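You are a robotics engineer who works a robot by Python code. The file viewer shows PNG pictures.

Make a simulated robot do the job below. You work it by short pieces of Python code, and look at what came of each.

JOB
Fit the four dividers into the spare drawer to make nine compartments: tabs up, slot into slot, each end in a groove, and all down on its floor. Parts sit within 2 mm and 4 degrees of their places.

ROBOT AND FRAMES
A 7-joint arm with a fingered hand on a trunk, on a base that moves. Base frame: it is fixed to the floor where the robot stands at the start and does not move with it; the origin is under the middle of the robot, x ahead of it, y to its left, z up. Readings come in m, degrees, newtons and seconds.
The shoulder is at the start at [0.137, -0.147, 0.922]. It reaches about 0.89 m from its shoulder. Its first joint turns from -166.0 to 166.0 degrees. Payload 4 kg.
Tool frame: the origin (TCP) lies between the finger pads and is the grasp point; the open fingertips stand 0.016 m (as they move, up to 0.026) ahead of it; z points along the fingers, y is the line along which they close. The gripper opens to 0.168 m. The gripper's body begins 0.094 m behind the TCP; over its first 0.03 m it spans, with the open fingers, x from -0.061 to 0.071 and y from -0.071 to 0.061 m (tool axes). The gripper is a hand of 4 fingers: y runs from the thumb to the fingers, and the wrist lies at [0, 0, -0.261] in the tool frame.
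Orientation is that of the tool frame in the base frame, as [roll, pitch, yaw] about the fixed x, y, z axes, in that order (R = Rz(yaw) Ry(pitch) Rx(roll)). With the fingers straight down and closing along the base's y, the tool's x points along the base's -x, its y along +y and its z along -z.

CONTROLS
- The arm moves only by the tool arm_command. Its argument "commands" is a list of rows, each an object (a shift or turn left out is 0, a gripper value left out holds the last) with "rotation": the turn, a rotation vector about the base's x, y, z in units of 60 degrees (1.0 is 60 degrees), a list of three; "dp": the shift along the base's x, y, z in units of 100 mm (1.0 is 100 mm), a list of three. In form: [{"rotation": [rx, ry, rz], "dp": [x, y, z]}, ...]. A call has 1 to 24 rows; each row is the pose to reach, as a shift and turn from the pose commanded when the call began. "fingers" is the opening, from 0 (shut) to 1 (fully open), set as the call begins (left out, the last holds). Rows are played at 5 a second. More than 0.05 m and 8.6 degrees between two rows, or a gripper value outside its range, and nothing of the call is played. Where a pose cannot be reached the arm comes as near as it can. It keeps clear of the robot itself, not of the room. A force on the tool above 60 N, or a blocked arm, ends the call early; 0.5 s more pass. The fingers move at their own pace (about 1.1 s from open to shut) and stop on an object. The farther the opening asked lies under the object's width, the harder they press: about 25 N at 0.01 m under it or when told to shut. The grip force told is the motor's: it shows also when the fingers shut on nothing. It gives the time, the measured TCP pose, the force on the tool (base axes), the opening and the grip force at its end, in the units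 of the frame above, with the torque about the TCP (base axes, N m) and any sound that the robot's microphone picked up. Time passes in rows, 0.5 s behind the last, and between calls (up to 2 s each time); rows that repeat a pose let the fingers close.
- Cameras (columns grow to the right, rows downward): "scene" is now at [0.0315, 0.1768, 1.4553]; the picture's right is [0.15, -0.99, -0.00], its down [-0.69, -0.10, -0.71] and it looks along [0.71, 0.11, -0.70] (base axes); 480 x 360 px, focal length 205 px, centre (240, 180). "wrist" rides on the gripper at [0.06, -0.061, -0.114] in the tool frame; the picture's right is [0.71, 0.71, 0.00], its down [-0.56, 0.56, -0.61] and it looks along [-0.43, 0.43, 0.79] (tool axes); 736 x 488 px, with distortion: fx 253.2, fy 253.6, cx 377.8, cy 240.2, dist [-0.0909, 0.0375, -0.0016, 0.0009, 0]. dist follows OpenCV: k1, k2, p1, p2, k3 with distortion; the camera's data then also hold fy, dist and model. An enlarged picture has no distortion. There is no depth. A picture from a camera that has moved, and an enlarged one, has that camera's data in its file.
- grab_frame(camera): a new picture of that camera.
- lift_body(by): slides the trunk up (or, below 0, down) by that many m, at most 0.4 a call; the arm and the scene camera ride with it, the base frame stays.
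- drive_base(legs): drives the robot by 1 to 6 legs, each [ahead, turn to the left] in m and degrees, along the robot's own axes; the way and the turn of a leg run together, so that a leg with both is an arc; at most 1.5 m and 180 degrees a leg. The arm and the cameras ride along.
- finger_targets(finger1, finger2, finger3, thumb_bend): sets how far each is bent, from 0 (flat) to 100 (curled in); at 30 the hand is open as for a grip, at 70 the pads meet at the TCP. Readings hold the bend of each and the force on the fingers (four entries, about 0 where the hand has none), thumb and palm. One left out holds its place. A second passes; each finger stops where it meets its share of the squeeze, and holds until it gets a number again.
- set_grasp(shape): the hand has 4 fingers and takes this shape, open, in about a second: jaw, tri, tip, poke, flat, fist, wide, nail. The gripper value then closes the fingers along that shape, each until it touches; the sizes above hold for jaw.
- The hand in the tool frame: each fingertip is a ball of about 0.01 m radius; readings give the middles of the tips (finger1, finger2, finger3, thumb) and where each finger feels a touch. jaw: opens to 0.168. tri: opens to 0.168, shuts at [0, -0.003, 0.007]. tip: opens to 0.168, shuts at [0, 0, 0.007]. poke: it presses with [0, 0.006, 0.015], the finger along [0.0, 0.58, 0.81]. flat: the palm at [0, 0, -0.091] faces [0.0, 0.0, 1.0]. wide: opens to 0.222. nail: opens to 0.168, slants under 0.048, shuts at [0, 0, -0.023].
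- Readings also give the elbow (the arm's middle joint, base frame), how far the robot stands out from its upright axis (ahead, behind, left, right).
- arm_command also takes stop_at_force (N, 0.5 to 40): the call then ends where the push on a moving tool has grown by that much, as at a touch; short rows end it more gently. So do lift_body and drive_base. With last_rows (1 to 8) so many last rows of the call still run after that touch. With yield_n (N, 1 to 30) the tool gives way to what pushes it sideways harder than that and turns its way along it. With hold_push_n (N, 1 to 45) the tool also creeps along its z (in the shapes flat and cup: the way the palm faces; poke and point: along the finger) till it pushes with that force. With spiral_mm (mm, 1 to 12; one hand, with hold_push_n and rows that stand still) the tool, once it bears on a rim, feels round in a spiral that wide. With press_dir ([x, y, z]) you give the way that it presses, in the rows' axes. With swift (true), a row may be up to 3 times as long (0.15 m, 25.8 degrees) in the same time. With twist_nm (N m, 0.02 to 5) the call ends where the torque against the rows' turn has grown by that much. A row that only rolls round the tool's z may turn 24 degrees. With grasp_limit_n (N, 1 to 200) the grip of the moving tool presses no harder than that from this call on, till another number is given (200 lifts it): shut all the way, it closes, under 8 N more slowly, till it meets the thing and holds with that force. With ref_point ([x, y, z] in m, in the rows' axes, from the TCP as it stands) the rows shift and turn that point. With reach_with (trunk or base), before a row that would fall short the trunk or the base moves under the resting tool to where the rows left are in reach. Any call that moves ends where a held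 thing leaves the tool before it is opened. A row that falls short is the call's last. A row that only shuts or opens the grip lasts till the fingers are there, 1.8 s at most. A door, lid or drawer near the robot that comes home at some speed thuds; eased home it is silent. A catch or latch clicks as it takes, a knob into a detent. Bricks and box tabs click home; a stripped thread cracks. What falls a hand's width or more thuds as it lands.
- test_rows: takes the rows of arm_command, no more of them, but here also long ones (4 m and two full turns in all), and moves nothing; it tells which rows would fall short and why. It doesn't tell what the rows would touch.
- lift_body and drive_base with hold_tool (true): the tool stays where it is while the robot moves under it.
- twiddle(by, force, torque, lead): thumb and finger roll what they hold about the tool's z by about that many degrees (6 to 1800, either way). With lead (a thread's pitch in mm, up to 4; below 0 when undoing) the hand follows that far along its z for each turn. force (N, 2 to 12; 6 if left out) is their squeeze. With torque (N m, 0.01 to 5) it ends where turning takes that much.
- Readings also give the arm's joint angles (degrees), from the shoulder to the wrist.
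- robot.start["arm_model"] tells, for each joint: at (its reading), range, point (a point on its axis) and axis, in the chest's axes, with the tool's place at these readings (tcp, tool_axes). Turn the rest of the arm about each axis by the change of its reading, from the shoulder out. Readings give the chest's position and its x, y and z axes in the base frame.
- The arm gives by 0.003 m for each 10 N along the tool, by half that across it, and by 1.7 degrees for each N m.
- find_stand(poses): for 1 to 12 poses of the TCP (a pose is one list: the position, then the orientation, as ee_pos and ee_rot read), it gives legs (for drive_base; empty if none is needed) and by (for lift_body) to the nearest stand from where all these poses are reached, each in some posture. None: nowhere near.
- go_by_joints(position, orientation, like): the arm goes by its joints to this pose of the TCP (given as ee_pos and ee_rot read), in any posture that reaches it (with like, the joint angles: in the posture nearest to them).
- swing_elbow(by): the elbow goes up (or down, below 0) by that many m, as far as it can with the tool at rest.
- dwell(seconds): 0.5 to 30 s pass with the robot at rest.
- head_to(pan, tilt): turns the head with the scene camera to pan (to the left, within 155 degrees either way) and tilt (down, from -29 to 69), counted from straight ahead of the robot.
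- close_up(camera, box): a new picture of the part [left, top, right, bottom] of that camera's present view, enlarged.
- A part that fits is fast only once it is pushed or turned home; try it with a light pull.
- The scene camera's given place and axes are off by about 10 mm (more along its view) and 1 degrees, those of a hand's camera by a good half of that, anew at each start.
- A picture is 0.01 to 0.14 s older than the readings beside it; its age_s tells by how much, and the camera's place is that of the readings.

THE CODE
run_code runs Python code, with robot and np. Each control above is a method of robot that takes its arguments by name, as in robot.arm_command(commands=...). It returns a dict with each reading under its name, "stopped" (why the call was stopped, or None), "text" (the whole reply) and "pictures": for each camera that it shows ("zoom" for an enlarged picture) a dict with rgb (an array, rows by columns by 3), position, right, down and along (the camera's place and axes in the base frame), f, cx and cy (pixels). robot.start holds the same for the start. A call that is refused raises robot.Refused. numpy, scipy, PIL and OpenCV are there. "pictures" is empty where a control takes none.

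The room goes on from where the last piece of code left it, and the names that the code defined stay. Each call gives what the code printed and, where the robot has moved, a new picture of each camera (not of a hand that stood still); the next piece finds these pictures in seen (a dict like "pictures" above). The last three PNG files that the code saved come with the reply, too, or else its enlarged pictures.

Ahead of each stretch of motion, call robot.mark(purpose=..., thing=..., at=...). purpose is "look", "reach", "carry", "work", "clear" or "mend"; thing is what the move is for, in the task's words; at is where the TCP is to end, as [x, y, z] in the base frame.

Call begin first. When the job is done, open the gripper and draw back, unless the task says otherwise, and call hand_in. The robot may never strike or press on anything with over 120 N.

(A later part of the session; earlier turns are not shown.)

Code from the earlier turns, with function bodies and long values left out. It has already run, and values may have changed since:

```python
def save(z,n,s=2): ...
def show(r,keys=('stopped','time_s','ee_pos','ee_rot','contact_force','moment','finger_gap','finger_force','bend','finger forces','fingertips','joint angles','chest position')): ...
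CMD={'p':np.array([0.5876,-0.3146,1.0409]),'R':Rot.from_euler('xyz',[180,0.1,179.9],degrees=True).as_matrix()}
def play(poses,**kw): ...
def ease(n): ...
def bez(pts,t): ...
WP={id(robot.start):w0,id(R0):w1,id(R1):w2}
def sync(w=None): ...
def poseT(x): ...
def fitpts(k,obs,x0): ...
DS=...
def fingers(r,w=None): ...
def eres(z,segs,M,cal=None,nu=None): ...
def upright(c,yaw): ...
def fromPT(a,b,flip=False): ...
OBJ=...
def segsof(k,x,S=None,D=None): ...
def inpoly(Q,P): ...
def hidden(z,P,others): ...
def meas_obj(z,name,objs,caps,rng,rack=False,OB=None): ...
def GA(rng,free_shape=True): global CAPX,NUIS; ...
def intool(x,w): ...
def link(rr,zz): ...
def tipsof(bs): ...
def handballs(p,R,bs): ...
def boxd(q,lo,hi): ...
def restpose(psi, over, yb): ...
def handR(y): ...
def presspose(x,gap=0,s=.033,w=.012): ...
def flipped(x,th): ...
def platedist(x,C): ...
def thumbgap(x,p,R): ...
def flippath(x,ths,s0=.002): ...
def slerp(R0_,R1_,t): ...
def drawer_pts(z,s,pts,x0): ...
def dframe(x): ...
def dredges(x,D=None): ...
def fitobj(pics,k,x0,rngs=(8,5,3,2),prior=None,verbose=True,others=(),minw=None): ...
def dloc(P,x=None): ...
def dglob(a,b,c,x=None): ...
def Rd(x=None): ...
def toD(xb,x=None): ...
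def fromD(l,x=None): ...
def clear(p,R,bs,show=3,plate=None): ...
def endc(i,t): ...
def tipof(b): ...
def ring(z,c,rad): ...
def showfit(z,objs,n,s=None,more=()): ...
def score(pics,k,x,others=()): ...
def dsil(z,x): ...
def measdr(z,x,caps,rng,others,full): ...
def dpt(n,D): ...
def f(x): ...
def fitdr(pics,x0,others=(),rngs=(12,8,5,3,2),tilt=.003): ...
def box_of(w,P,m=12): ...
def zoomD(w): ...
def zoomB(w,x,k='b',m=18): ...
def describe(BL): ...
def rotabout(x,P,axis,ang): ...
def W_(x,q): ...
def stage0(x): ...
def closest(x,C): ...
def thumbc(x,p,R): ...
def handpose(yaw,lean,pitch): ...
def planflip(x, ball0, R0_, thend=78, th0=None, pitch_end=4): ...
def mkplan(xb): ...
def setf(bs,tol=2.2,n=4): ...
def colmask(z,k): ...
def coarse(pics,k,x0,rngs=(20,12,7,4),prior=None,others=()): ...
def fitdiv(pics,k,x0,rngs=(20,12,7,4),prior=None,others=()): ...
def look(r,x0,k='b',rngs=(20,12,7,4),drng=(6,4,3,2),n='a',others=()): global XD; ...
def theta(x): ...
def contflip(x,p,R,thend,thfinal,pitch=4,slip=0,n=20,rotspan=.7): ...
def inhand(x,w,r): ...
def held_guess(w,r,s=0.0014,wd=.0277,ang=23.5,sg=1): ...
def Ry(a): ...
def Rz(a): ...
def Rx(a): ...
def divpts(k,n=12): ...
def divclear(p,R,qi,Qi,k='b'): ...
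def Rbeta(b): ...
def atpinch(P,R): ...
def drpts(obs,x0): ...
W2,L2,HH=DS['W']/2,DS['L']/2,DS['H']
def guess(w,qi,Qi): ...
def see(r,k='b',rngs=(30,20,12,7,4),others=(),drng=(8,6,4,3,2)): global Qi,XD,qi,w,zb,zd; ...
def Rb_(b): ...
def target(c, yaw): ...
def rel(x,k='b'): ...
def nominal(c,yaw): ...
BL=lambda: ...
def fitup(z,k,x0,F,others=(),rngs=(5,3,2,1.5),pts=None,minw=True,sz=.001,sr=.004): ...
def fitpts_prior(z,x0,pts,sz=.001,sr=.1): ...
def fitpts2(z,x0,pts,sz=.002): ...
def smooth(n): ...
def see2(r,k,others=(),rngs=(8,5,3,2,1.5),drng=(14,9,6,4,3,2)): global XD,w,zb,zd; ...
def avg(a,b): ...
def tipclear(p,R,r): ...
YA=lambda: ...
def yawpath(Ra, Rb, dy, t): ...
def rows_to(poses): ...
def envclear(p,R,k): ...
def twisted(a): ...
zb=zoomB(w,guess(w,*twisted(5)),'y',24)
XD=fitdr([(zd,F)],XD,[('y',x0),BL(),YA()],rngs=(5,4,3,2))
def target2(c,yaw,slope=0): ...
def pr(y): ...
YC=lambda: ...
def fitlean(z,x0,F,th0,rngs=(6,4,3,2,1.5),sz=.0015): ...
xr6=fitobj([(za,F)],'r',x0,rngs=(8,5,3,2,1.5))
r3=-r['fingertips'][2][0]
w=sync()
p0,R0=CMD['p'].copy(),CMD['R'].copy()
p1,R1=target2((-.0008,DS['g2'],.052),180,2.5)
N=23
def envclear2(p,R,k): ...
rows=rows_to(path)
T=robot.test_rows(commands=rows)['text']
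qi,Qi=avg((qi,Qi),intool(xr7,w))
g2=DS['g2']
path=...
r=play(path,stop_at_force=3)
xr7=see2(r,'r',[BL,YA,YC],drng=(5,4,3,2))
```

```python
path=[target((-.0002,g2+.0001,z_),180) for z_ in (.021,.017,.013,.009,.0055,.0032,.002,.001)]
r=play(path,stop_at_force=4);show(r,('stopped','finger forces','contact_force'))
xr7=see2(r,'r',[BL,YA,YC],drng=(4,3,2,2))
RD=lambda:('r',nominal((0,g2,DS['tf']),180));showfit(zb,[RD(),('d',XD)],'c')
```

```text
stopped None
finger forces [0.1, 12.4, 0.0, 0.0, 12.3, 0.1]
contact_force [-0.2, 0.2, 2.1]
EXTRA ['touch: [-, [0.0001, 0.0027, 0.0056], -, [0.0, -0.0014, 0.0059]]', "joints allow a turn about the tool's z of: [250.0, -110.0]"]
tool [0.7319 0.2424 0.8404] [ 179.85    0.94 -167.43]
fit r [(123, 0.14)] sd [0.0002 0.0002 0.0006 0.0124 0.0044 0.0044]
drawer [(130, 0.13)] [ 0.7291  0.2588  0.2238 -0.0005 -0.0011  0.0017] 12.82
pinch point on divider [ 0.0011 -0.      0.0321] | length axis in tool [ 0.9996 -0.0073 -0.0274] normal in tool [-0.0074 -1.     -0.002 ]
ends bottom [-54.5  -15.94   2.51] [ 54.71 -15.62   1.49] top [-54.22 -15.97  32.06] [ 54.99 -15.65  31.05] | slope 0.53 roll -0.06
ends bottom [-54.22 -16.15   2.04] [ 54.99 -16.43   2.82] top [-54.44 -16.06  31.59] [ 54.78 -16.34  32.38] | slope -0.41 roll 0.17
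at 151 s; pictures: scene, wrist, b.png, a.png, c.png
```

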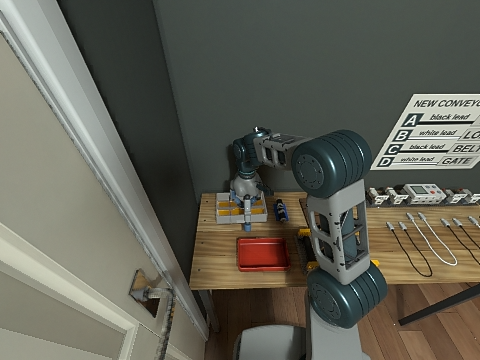

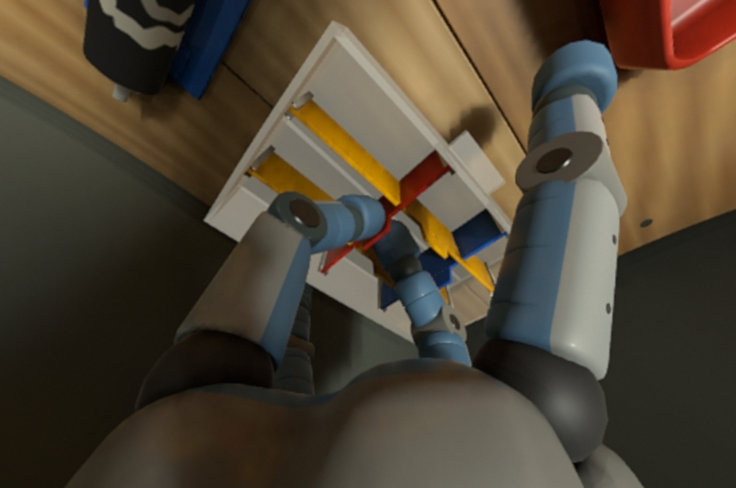

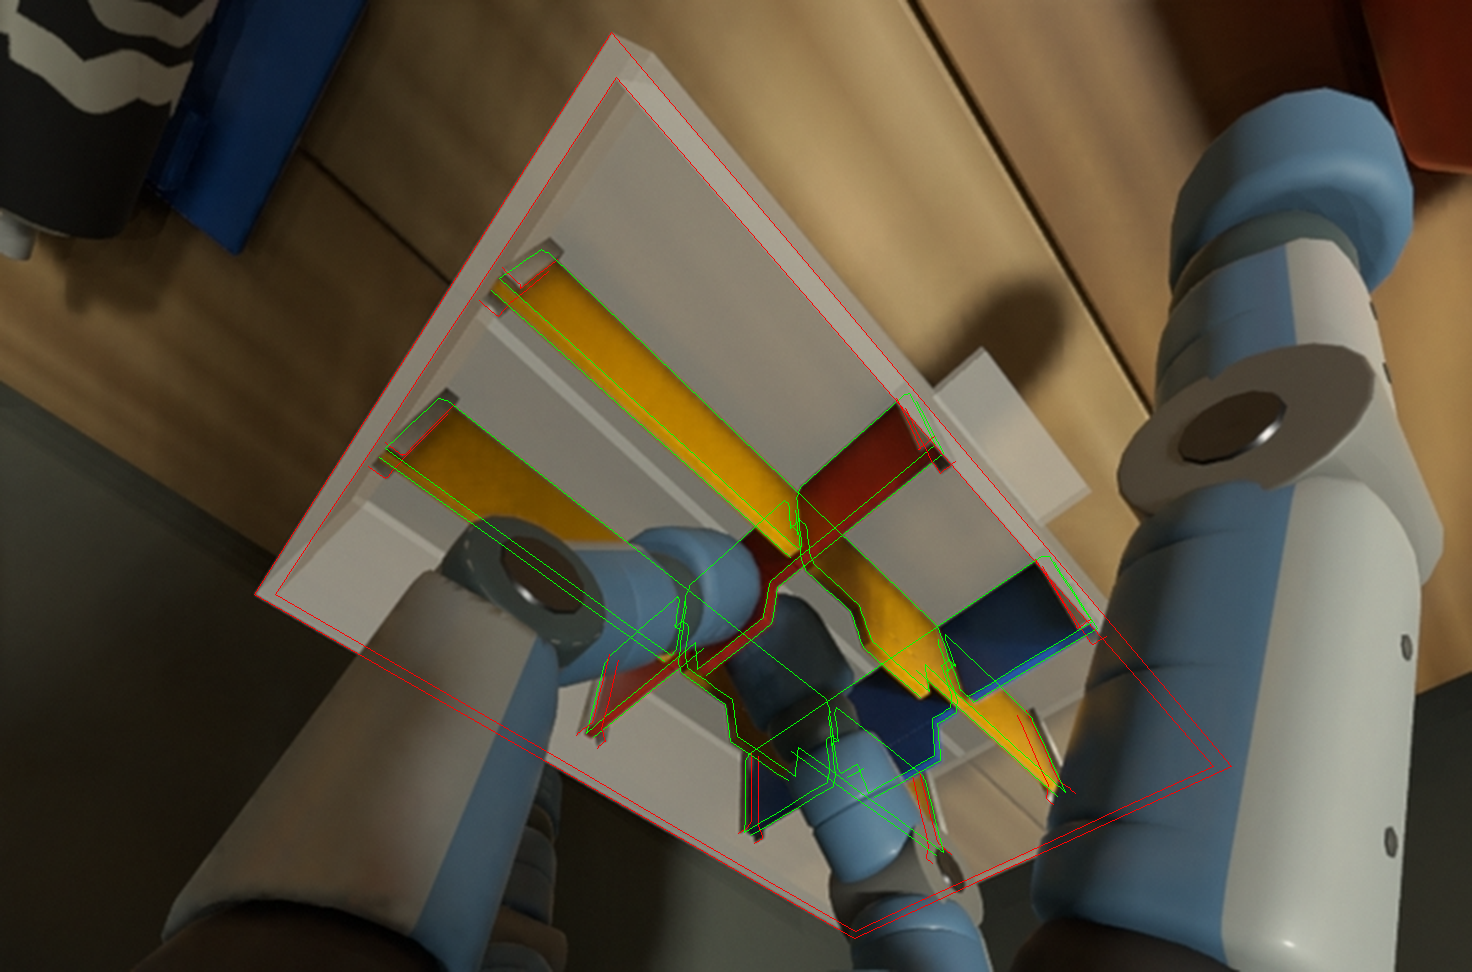

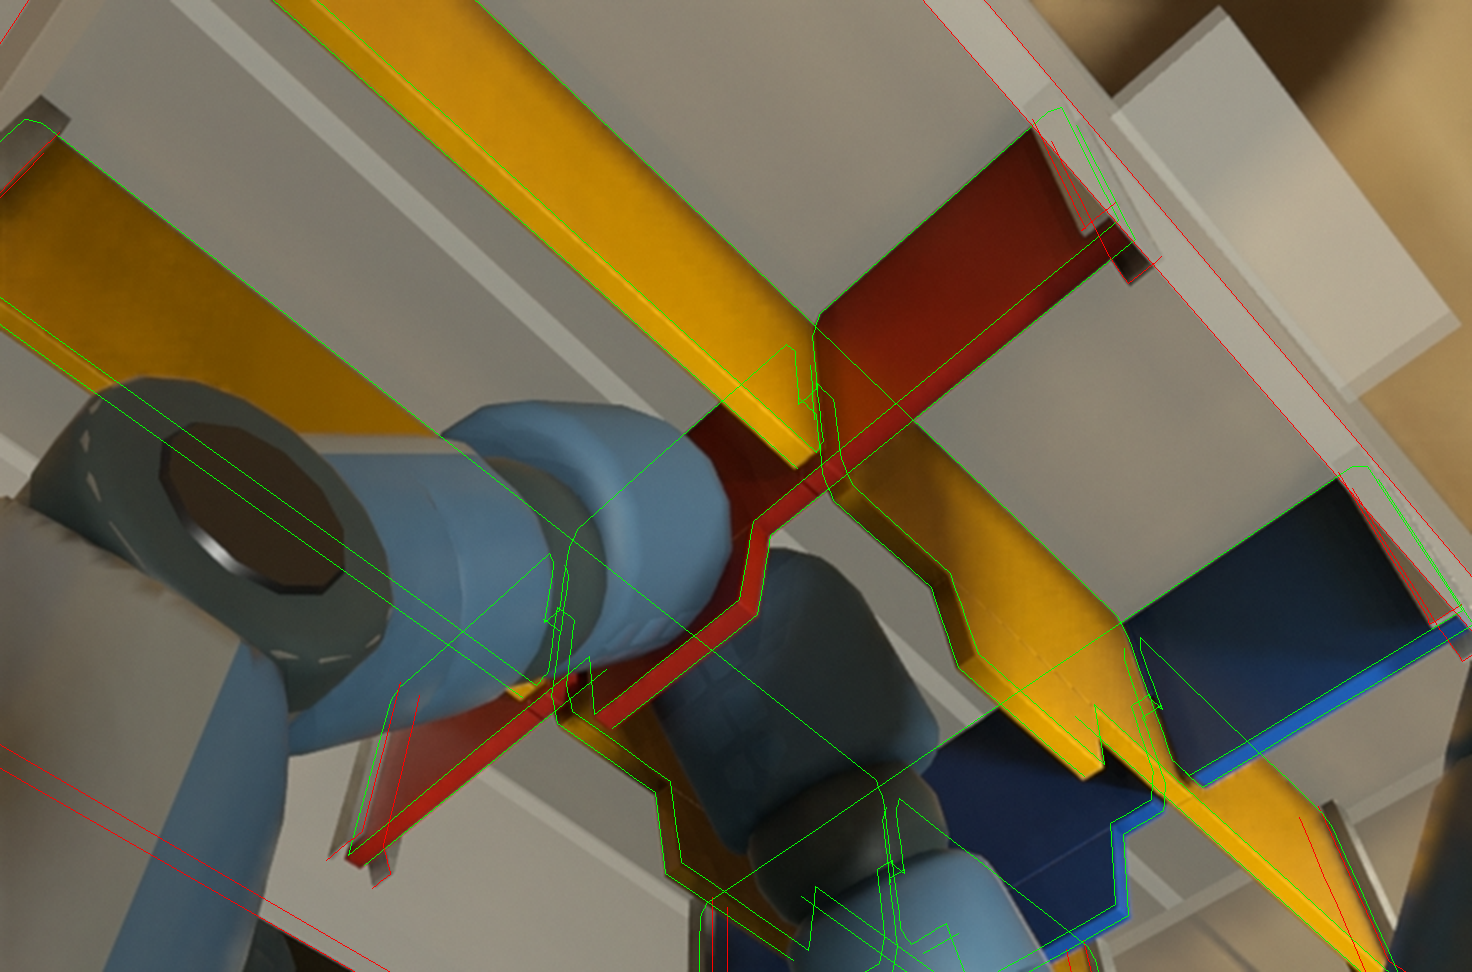

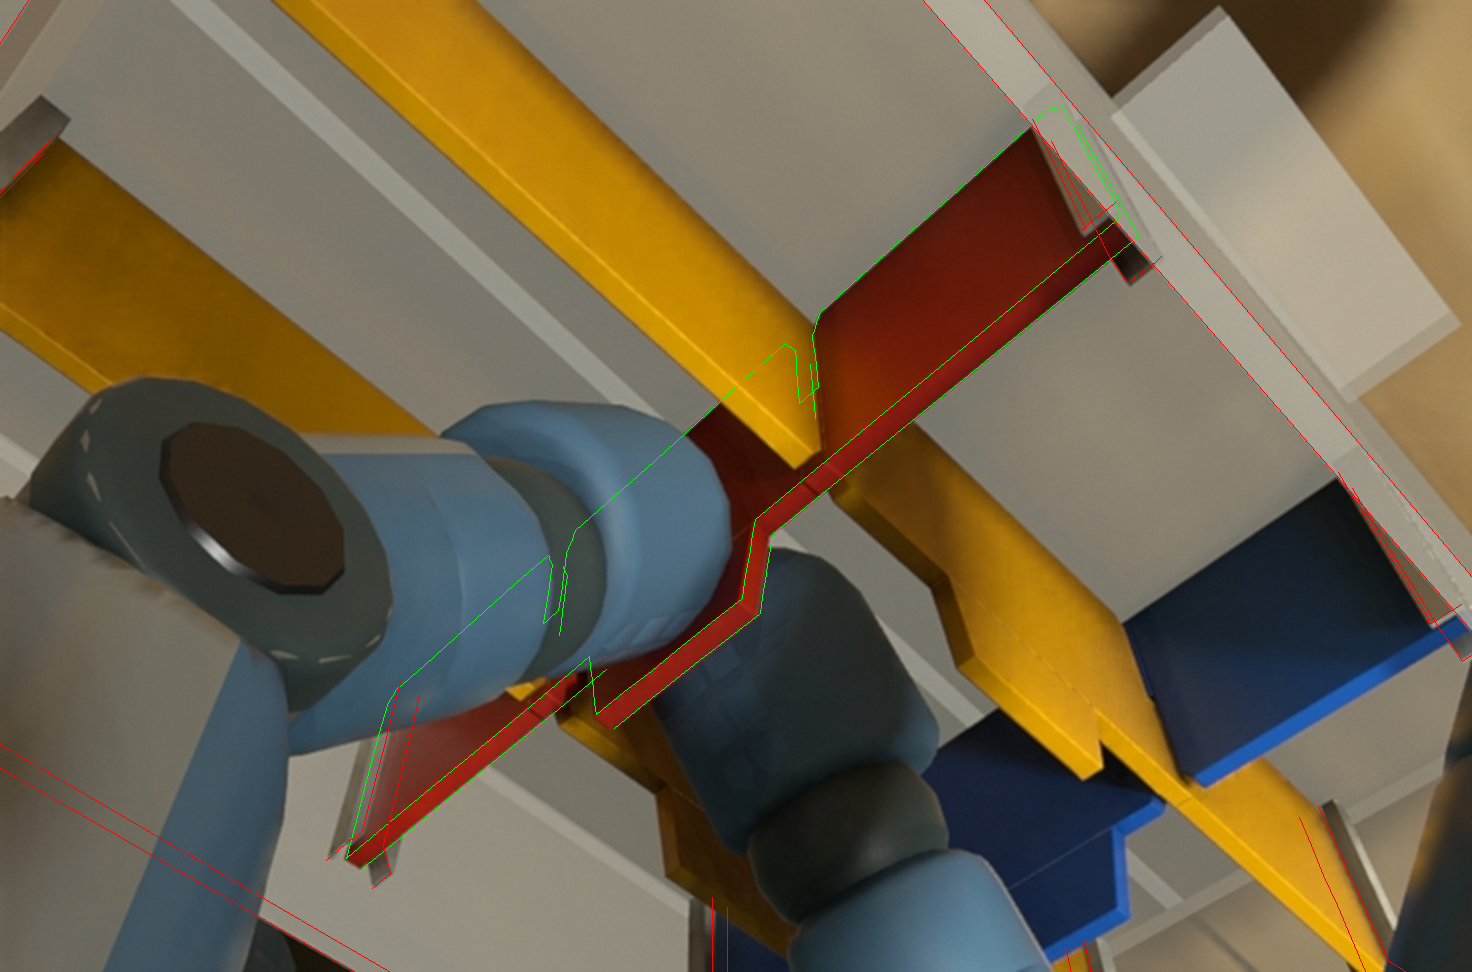

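```python
p0,R0=CMD['p'].copy(),CMD['R'].copy()
p1=p0+Rd()@[-.045,-.012,.07]
robot.mark(purpose='clear',thing='red short divider',at=p1.tolist())
r=robot.finger_targets(finger2=64,thumb_bend=63);show(r,('bend','fingertips','finger forces'))
if max(r['finger forces'])<.6 and r['fingertips'][1][1]>.012 and r['fingertips'][3][1]<-.012:
    path=[(bez([p0,p0+[0,0,.05],p0+[0,0,.06],p1],t),R0) for t in ease(9)]
    r=play(path);show(r,('stopped','bend','finger forces','contact_force'))
    w=sync();WP[id(r)]=w;F=fingers(r,w);zd=zoomD(w)
    XD=fitdr([(zd,F)],XD,[BL(),YA(),YC(),RD()],rngs=(6,4,3,2));showfit(zd,[('d',XD),BL(),YA(),YC(),RD()],'a');save(zd,'b',2)
```

```text
bend [20.0, 65.0, 46.0, 63.0]
fingertips [[0.105, 0.0, 0.0011], [-0.0004, 0.0209, 0.006], [-0.0566, 0.0004, 0.0158], [-0.0002, -0.0242, 0.0055]]
finger forces [0.1, 0.0, 1.2, 0.0, 0.5, 0.1]
EXTRA ['mean force: [0.09, 0.25, 0.82]', 'touch: [-, -, [-0.0484, 0.0004, -0.0042], [-0.0092, -0.0242, 0.0054]]']
at 152 s; pictures: scene, wrist
```

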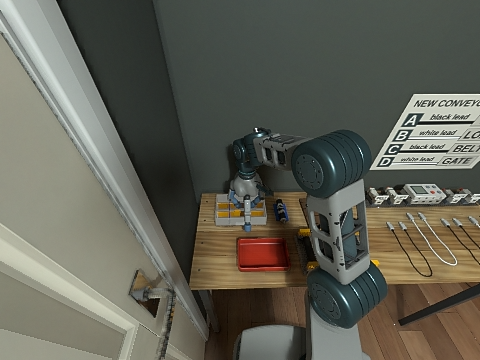

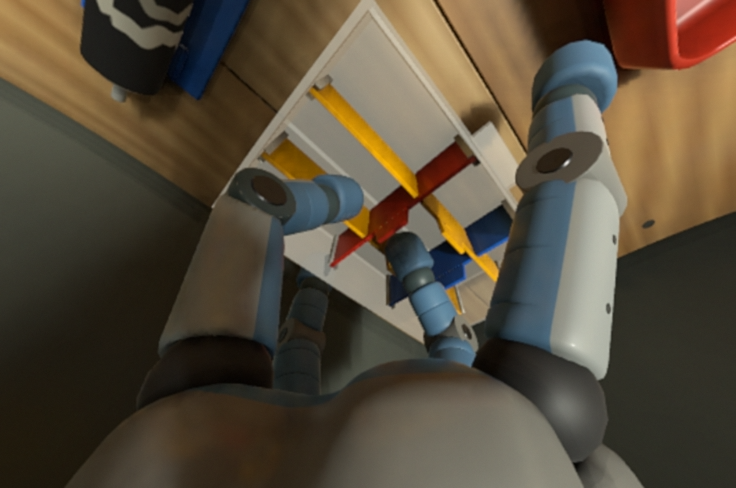

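```python
robot.mark(purpose='mend',thing='finger3 off the drawer wall',at=p0.tolist())
r=robot.finger_targets(finger3=38);show(r,('bend','fingertips','finger forces'))
if max(r['finger forces'])<.6 and r['fingertips'][2][0]<-.064:
    robot.mark(purpose='clear',thing='red short divider',at=p1.tolist())
    path=[(bez([p0,p0+Rd()@[-.002,0,.05],p0+Rd()@[-.006,0,.06],p1],t),R0) for t in ease(9)]
    r=play(path);show(r,('stopped','bend','fingertips','finger forces','contact_force'))
w=sync();WP[id(r)]=w;F=fingers(r,w);XDg=XD.copy();XDg[:2]+=(Rd()@[-.009,0,0])[:2];XD=XDg;zd=zoomD(w)
showfit(zd,[('d',XD)],'a');save(zd,'b',2)
```

```text
bend [20.0, 64.0, 42.0, 64.0]
fingertips [[0.105, 0.0, 0.0011], [-0.0004, 0.0209, 0.006], [-0.0682, -0.0005, 0.0134], [-0.0002, -0.0235, 0.0076]]
finger forces [0.0, 0.0, 0.1, 0.0, 0.5, 0.0]
EXTRA ['mean force: [-0.33, -0.26, -0.01]', 'touch: [-, -, -, [-0.0086, -0.0246, 0.0068]]']
stopped None
bend [20.0, 64.0, 38.0, 63.0]
fingertips [[0.105, 0.0, 0.0011], [-0.0004, 0.0209, 0.006], [-0.077, -0.0008, 0.0068], [-0.0003, -0.0241, 0.0072]]
finger forces [0.0, 0.1, 0.1, 0.0, 0.1, 0.1]
contact_force [0.5, 0.5, 0.1]
EXTRA ["joints allow a turn about the tool's z of: [250.0, -110.0]"]
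tool [0.6903 0.2194 0.9099] [ 179.82    1.13 -167.35]
at 156 s; pictures: scene, wrist, a.png, b.png
```

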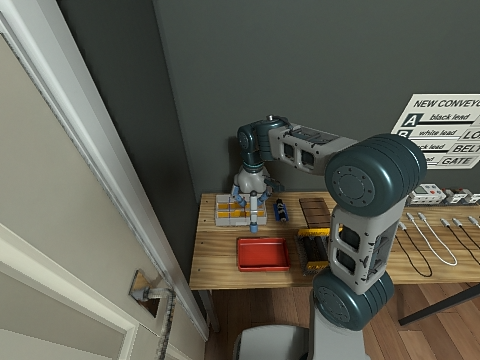

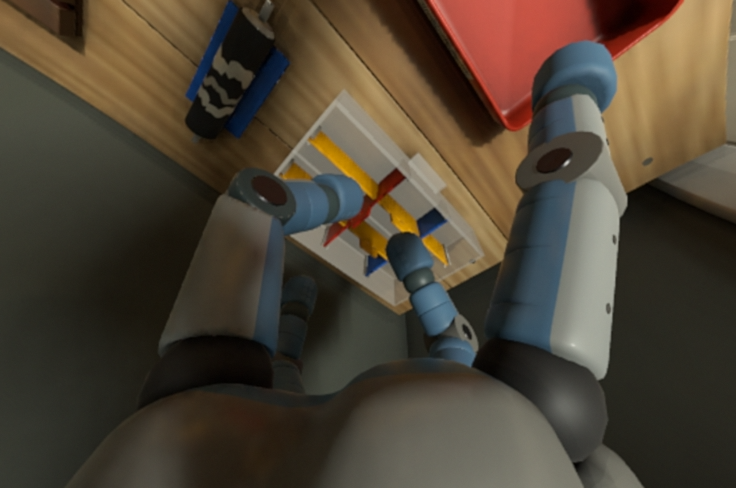

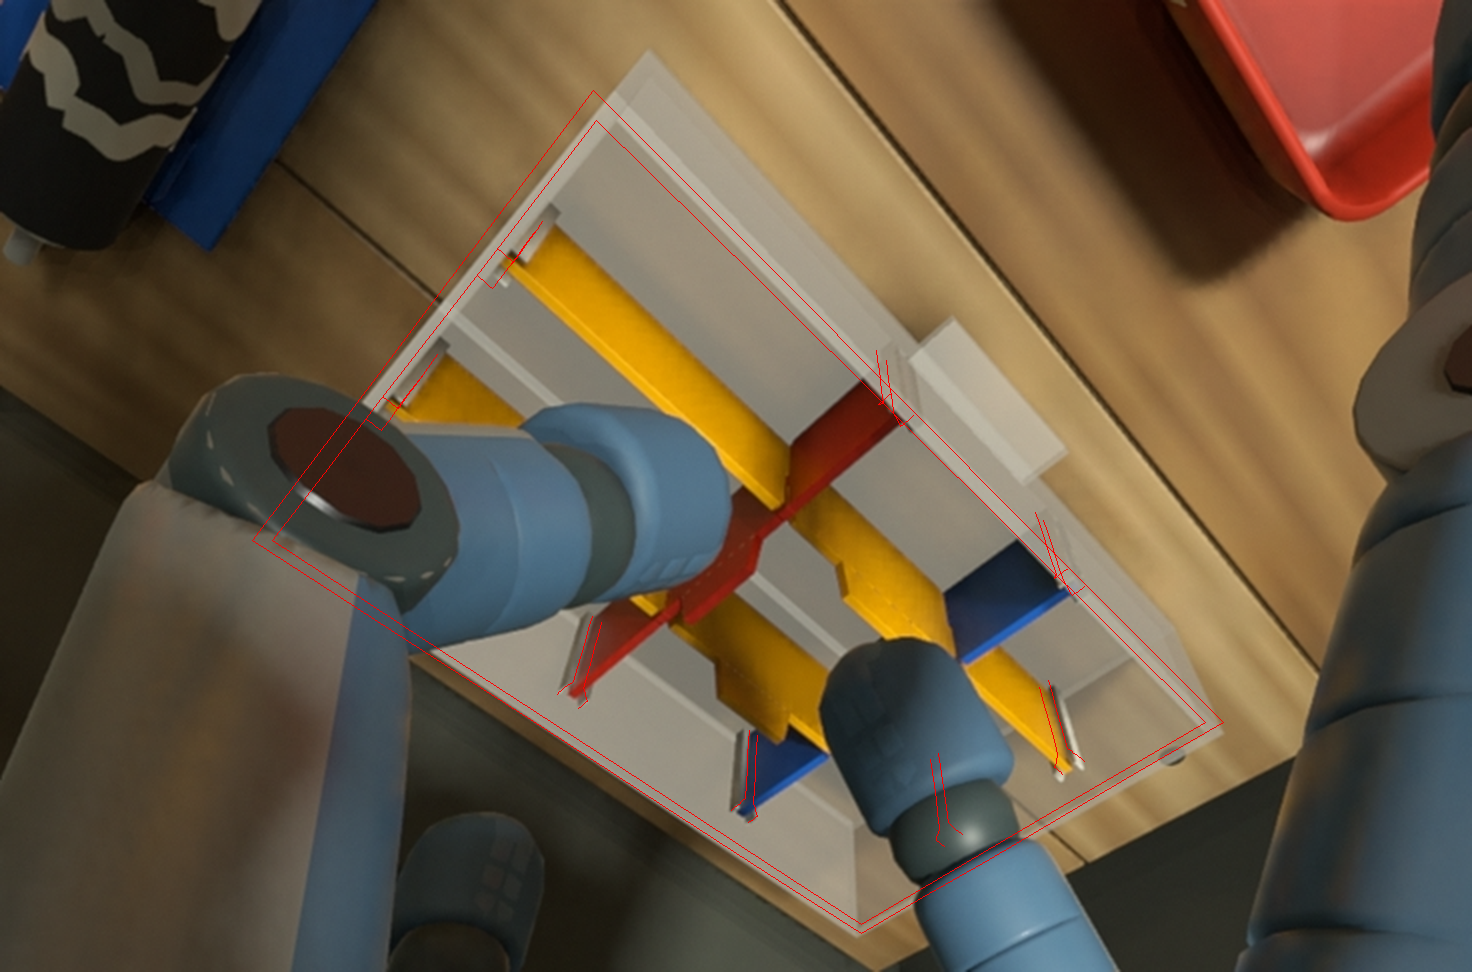

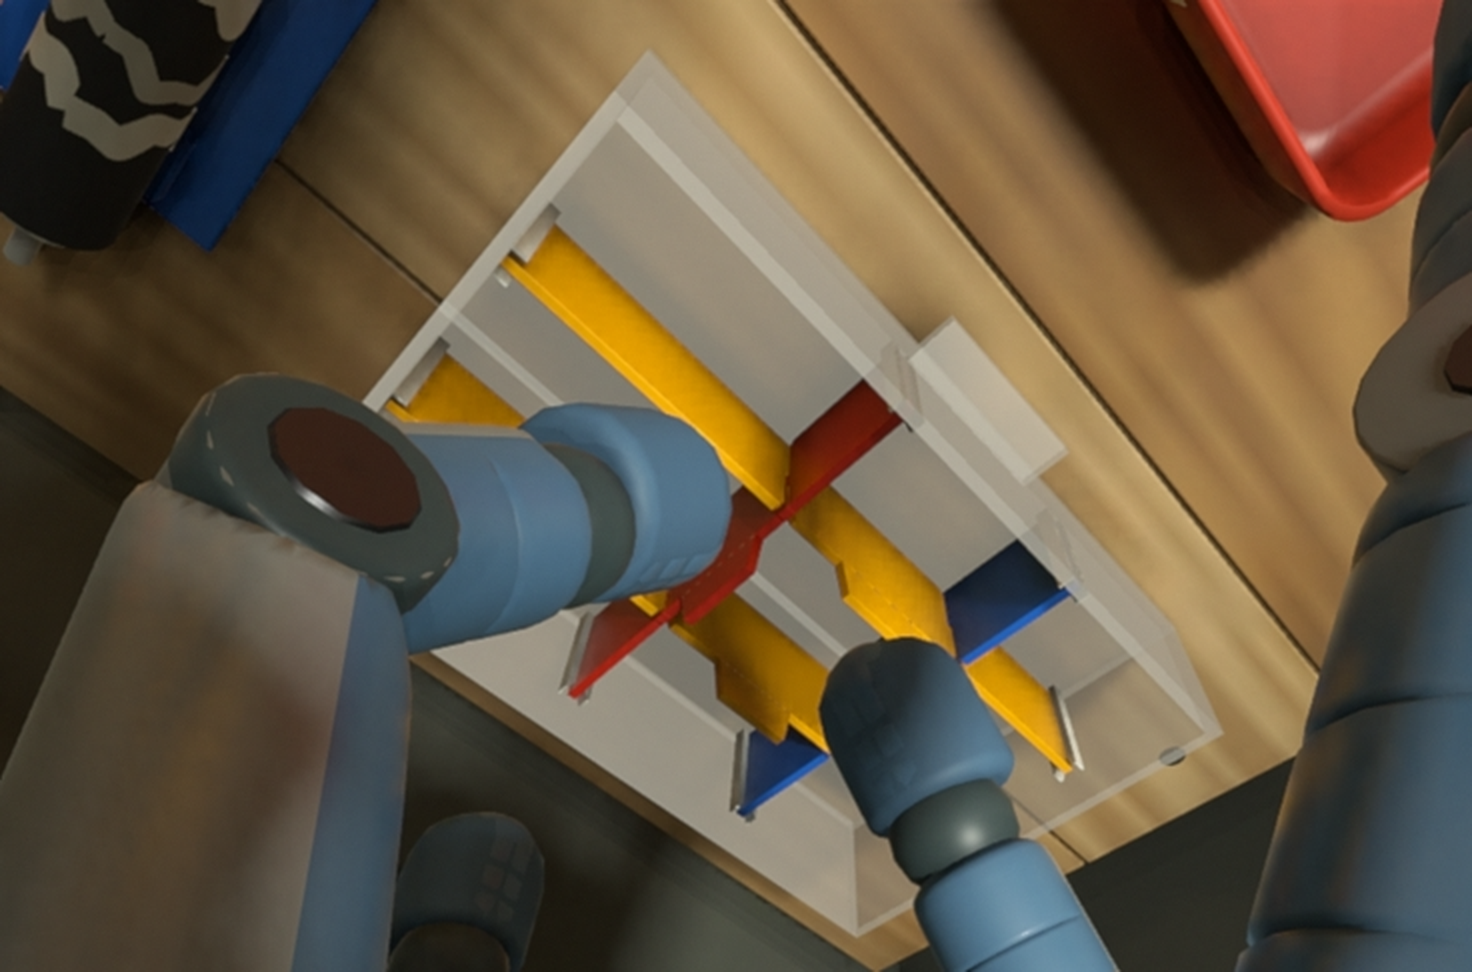

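```python
x=drpts([(zd,2,(-W2,-L2,HH),(617,95)),(zd,2,(-W2,L2,HH),(1223,733)),(zd,2,(W2,L2,HH),(858,936))],XD)
XD=x;XD=fitdr([(zd,F)],x,[BL(),YA(),YC(),RD()],rngs=(5,4,3,2))
ALL={'blue':BL,'rear yellow':YA,'front yellow':YC,'red':RD}
def seat(pics,name,rngs=(4,3,2,1.5)):
    k,x0=ALL[name]();q0,Q0=poseT(x0)
    def prior(y):
        q,Q=poseT(y);d=(q-q0)@Q0;A=Q0.T@Q;return np.array([d[0]/.0004,d[1]/.0003,A[1,0]/.004,A[1,2]/.01])*2
    x=fitobj(pics,k,x0,rngs=rngs,prior=prior,others=[f() for n,f in ALL.items() if n!=name]);print(name,end=': ');rel(x,k);return k,x
res=[seat([(zd,F)],n) for n in ALL]
showfit(zd,[('d',XD),BL(),YA(),YC(),RD()],'a')
zc=robot.close_up(camera='wrist',box=box_of(w,[dglob(a,b,c) for a in (0,.058) for b in (-.03,.06) for c in (0,.044)],6))['pictures']['zoom'];showfit(zc,[('d',XD),BL(),YA(),YC(),RD()],'b')
```

```text
[-0.1 -0.3  0.1 -0.   0.   1.2]
drawer [(154, 0.11)] [ 0.7197  0.2578  0.2025  0.0004 -0.      0.0011] 11.6
fit b [(27, 0.1)] sd [0.0002 0.0002 0.0004 0.0093 0.0071 0.0022]
blue: ends bottom [-54.61  42.02   2.5 ] [54.61 42.06  2.46] top [-54.6   42.03  32.06] [54.62 42.07 32.02] | slope 0.02 roll 0.01
fit y [(24, 0.16)] sd [0.0004 0.0002 0.0008 0.0072 0.0108 0.002 ]
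rear yellow: ends bottom [19.5  89.71  3.35] [ 19.5  -89.66   2.63] top [19.57 89.59 32.91] [ 19.57 -89.78  32.19] | slope 0.23 roll 0.14
fit y [(92, 0.21)] sd [0.0001 0.0003 0.0005 0.0096 0.0079 0.0038]
front yellow: ends bottom [-20.82  89.84   5.2 ] [-19.22 -89.48   0.81] top [-20.97  89.11  34.75] [-19.37 -90.2   30.36] | slope 1.40 roll -0.30
fit r [(71, 0.16)] sd [0.0002 0.0001 0.0005 0.0101 0.0065 0.0019]
red: ends bottom [-54.63 -16.     2.12] [ 54.59 -15.99   2.11] top [-54.63 -16.02  31.68] [ 54.59 -16.01  31.67] | slope 0.01 roll -0.04
at 156 s; pictures: a.png, b.png
```

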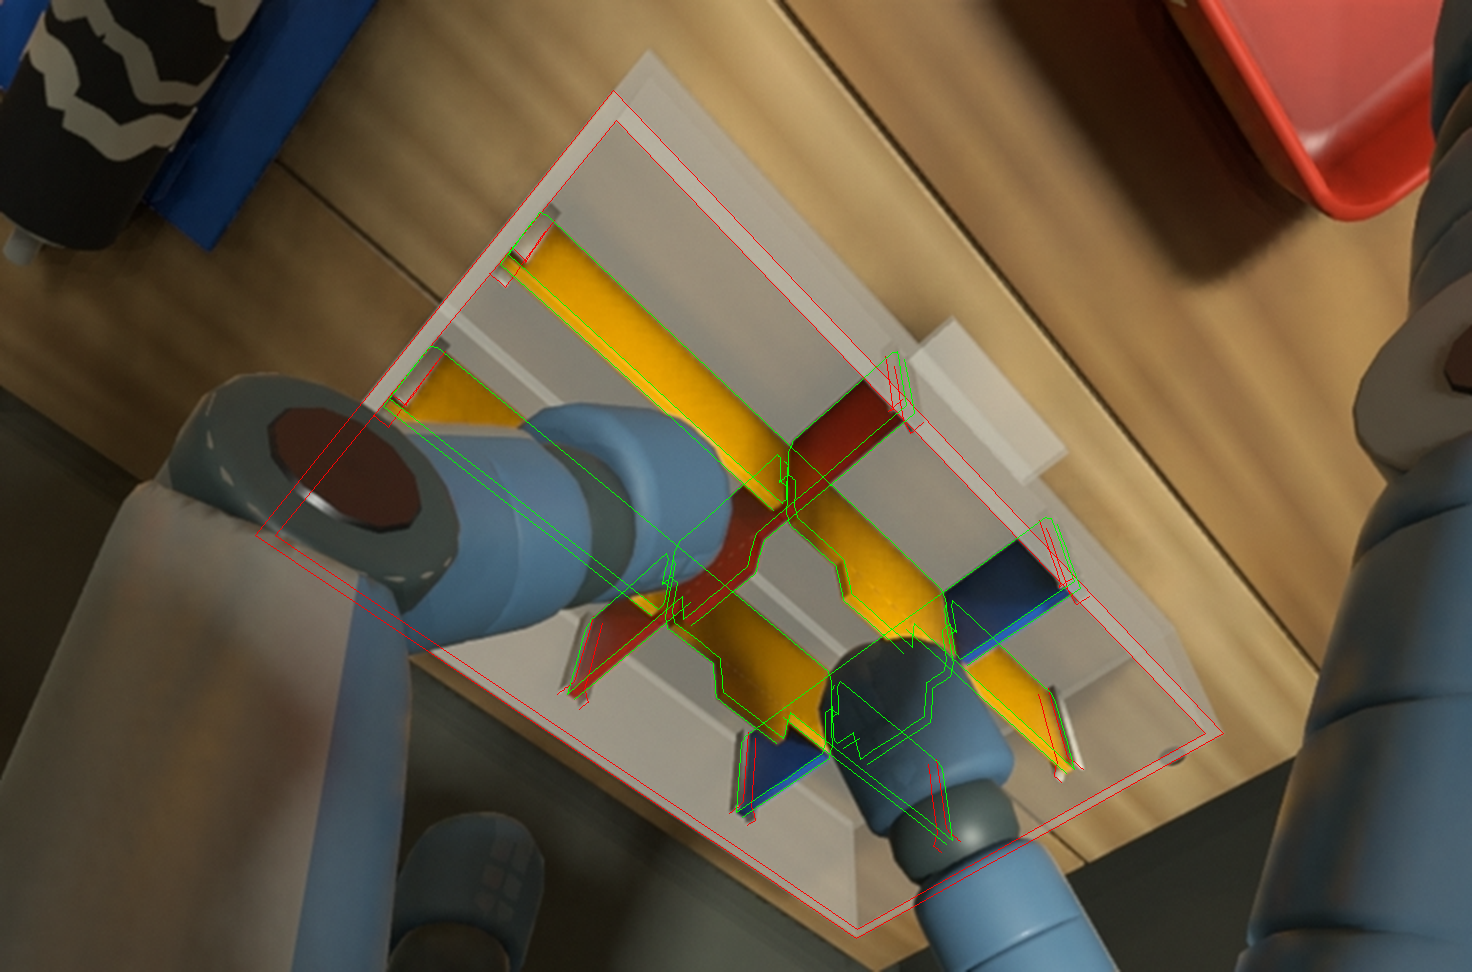

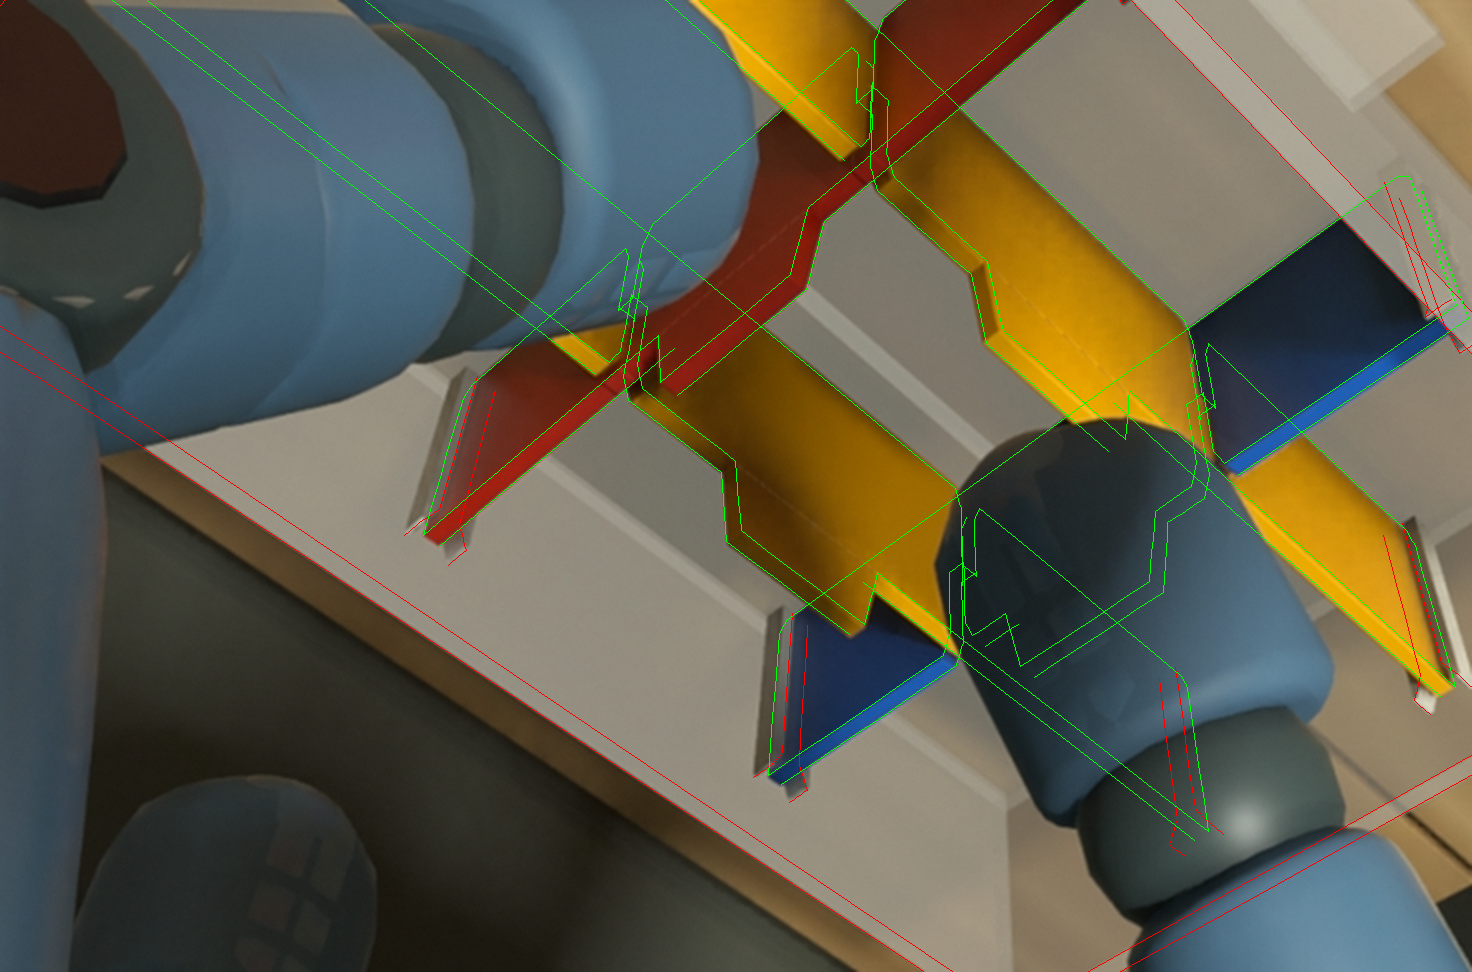

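```python
wz,wF,wXD=zd,F,XD.copy()
p0,R0=CMD['p'].copy(),CMD['R'].copy();p1=np.array([.60,.01,.99])
path=[(bez([p0,p0+[-.05,-.04,.05],p1],t),R0) for t in ease(12)]
T=robot.test_rows(commands=rows_to(path))['text'];print(T[:30],[clear(p,R,[4,30,4,30],1)[0] for p,R in path[::3]])
if T.startswith('every'):
    robot.mark(purpose='clear',thing='drawer with its four dividers',at=p1.tolist())
    r=play(path,fingers=1);show(r,('stopped','bend','finger forces','contact_force','finger_gap'))
s=robot.grab_frame(camera='scene')['pictures']['scene'];zs=zoomD(s)
XD=fitdr([(zs,[])],wXD,[BL(),YA(),YC(),RD()],rngs=(12,8,6,4,3,2));XS=XD.copy()
res=[seat([(zs,[])],n) for n in ALL]
showfit(zs,[('d',XD),BL(),YA(),YC(),RD()],'a',3);save(zs,'b',3)
print('drawer shift from start',dloc(dglob(0,0,0),OBJ['d0'][1]),np.degrees(XD[2]-OBJ['d0'][1][2]))
```

```text
every row is in reach
fingerti [((2, 'wall'), np.float64(26.1)), ((2, 'wall'), np.float64(55.1)), ((3, 'conv'), np.float64(90.2)), ((3, 'conv'), np.float64(109.5))]
stopped None
bend [5.0, 30.0, 5.0, 31.0]
finger forces [0.0, 0.1, 0.0, 0.0, 0.0, 0.1]
contact_force [0.1, -0.4, -0.5]
finger_gap 0.1668
EXTRA ["joints allow a turn about the tool's z of: [150.0, -100.0]"]
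drawer [(200, 0.24)] [ 0.719   0.2594  0.1999  0.     -0.      0.    ] 11.45
fit b [(45, 0.17)] sd [0.0002 0.0001 0.006  0.1631 0.0181 0.0032]
blue: ends bottom [-54.6   41.88   2.2 ] [54.6  42.18  4.01] top [-55.09  41.87  31.75] [54.11 42.17 33.57] | slope -0.95 roll -0.02
fit y [(91, 0.12)] sd [0.0002 0.0002 0.0003 0.0058 0.0066 0.002 ]
rear yellow: ends bottom [20.03 89.71  2.09] [ 20.   -89.66   2.05] top [20.51 89.71 31.65] [ 20.49 -89.67  31.6 ] | slope 0.01 roll 0.95
fit y [(92, 0.11)] sd [0.0002 0.0003 0.0003 0.0054 0.0061 0.002 ]
front yellow: ends bottom [-20.03  89.62   2.85] [-20.01 -89.75   2.73] top [-19.89  89.6   32.41] [-19.86 -89.77  32.29] | slope 0.04 roll 0.27
fit r [(42, 0.16)] sd [0.0002 0.0003 0.0048 0.1059 0.0122 0.0034]
red: ends bottom [-54.6  -16.16   4.51] [ 54.59 -16.05   2.24] top [-53.99 -16.16  34.06] [ 55.2  -16.05  31.79] | slope 1.19 roll 0.00
drawer shift from start [-0.0055  0.006   0.    ] -4.243305650619908
at 159 s; pictures: scene, wrist, a.png, b.png
```

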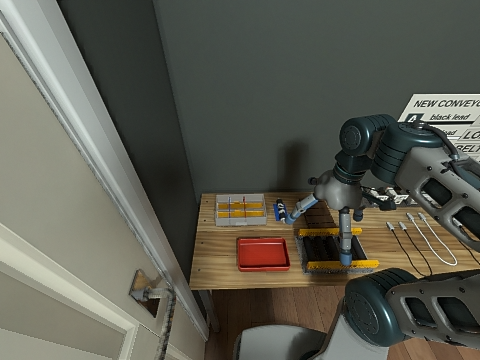

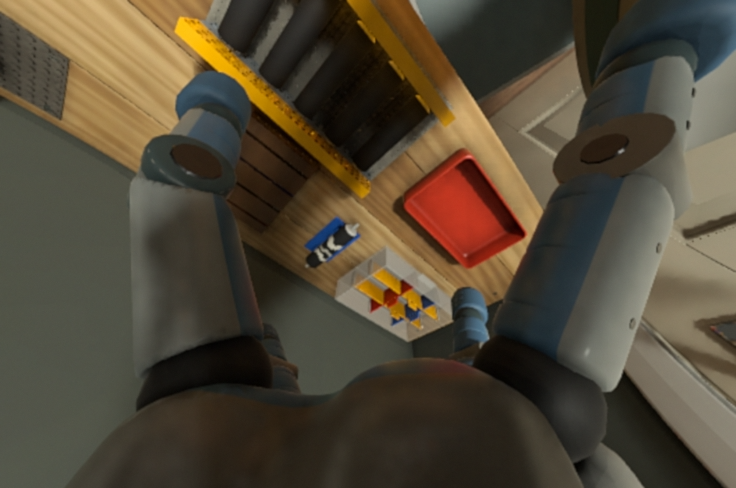

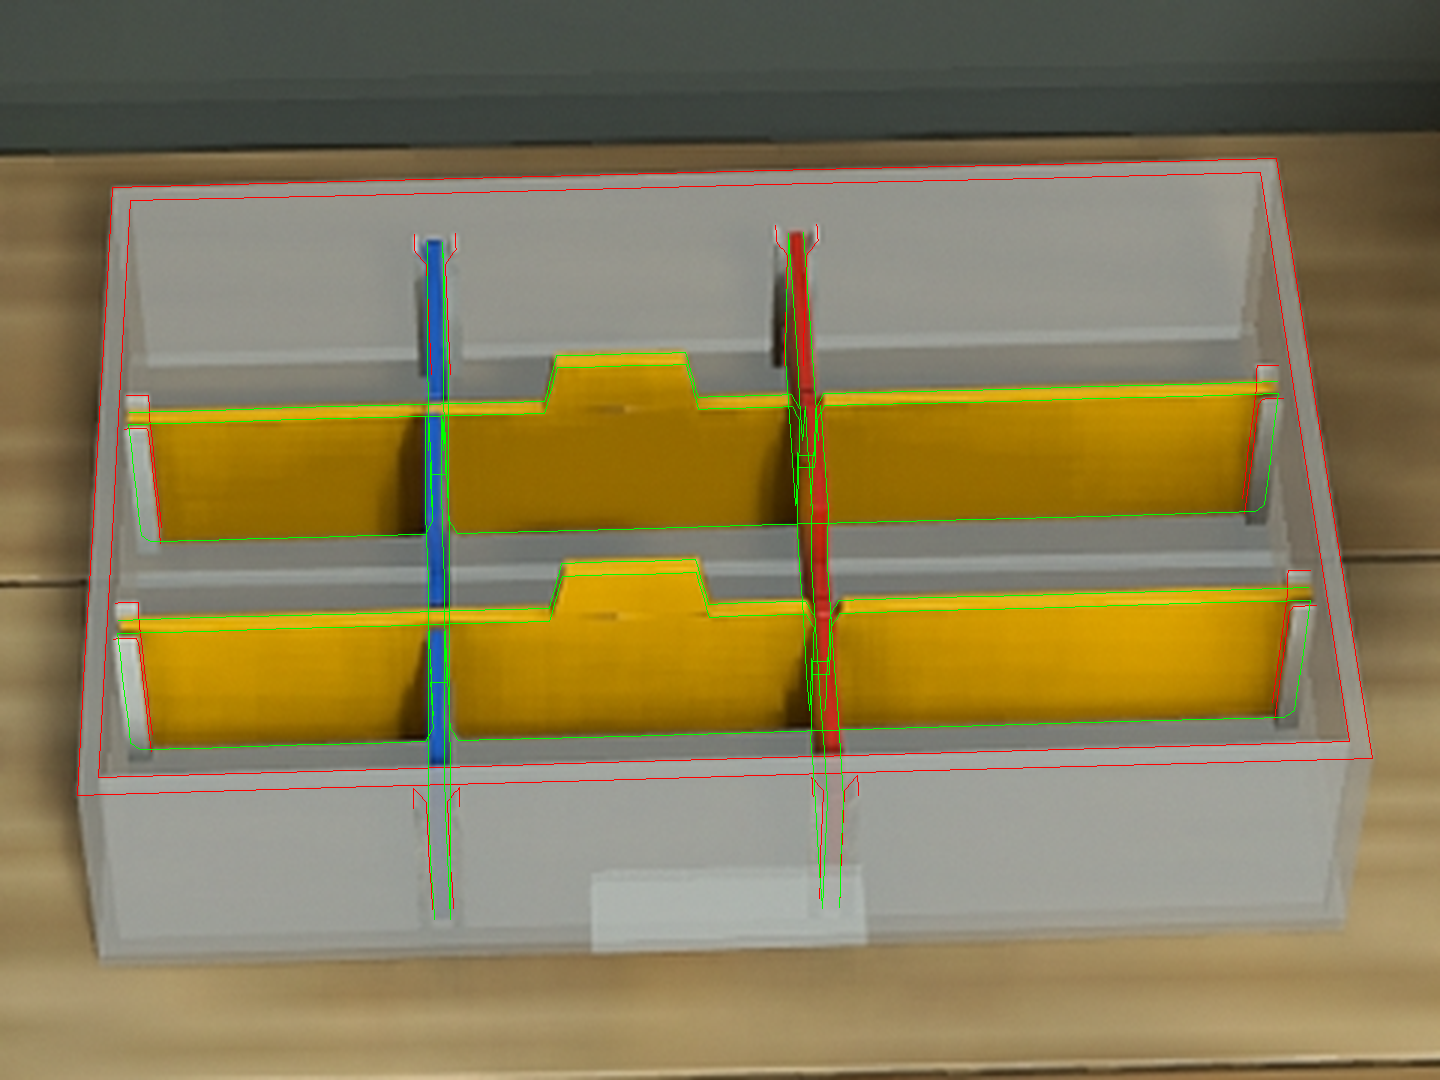

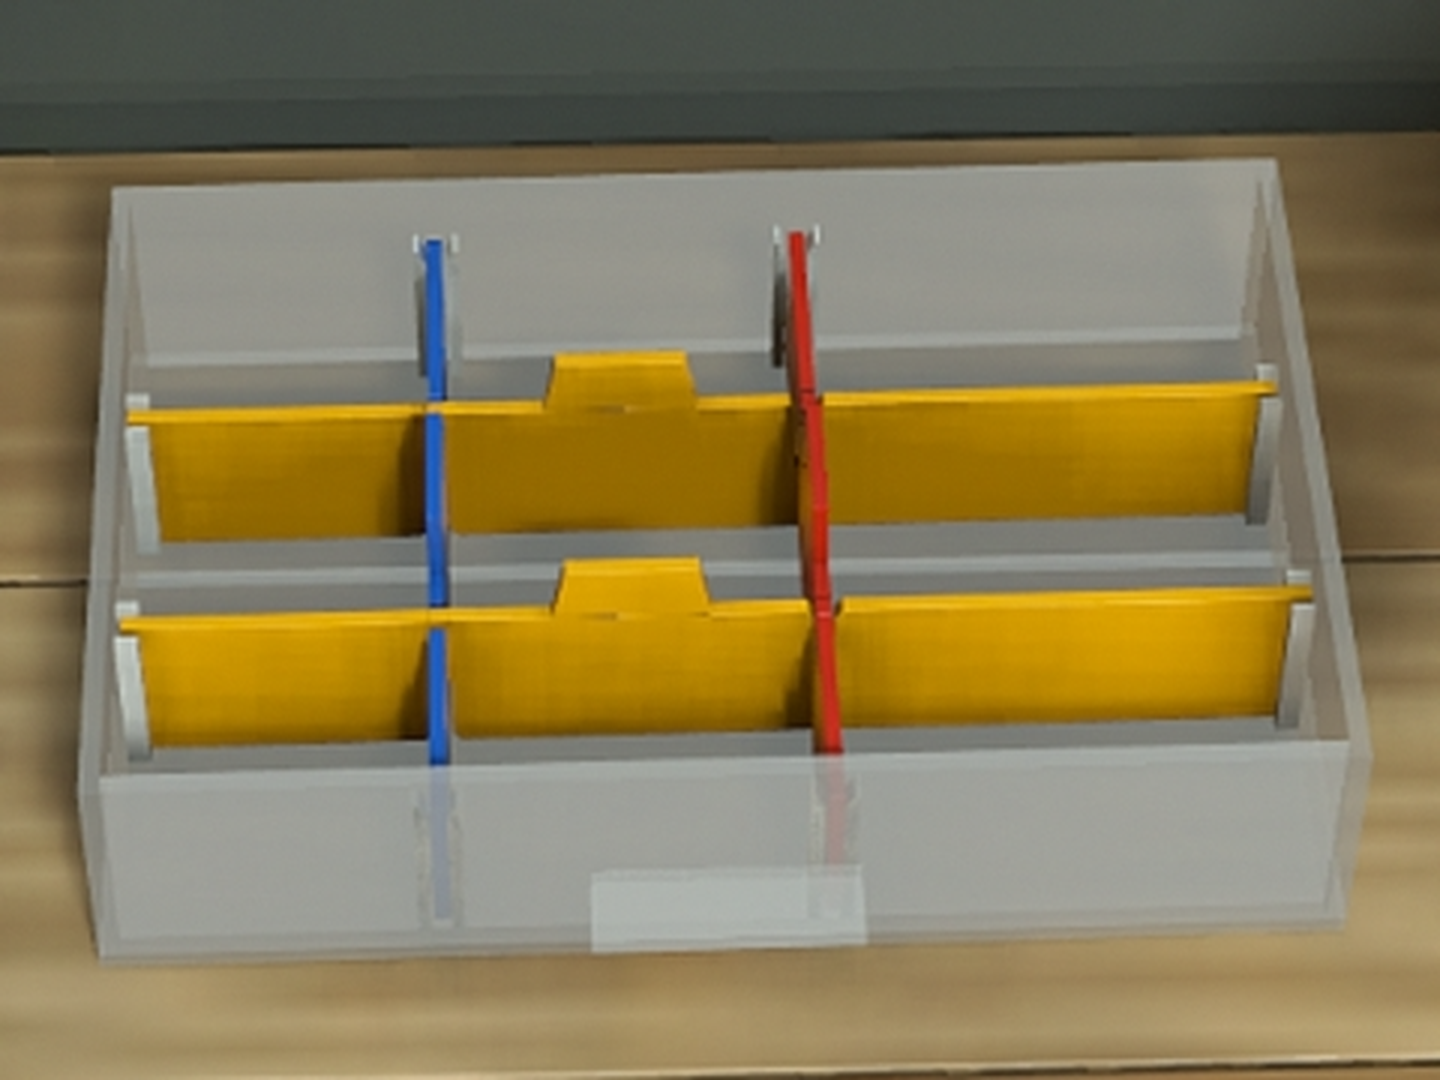

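Request:
hand_in()

```text
Handed in.
```

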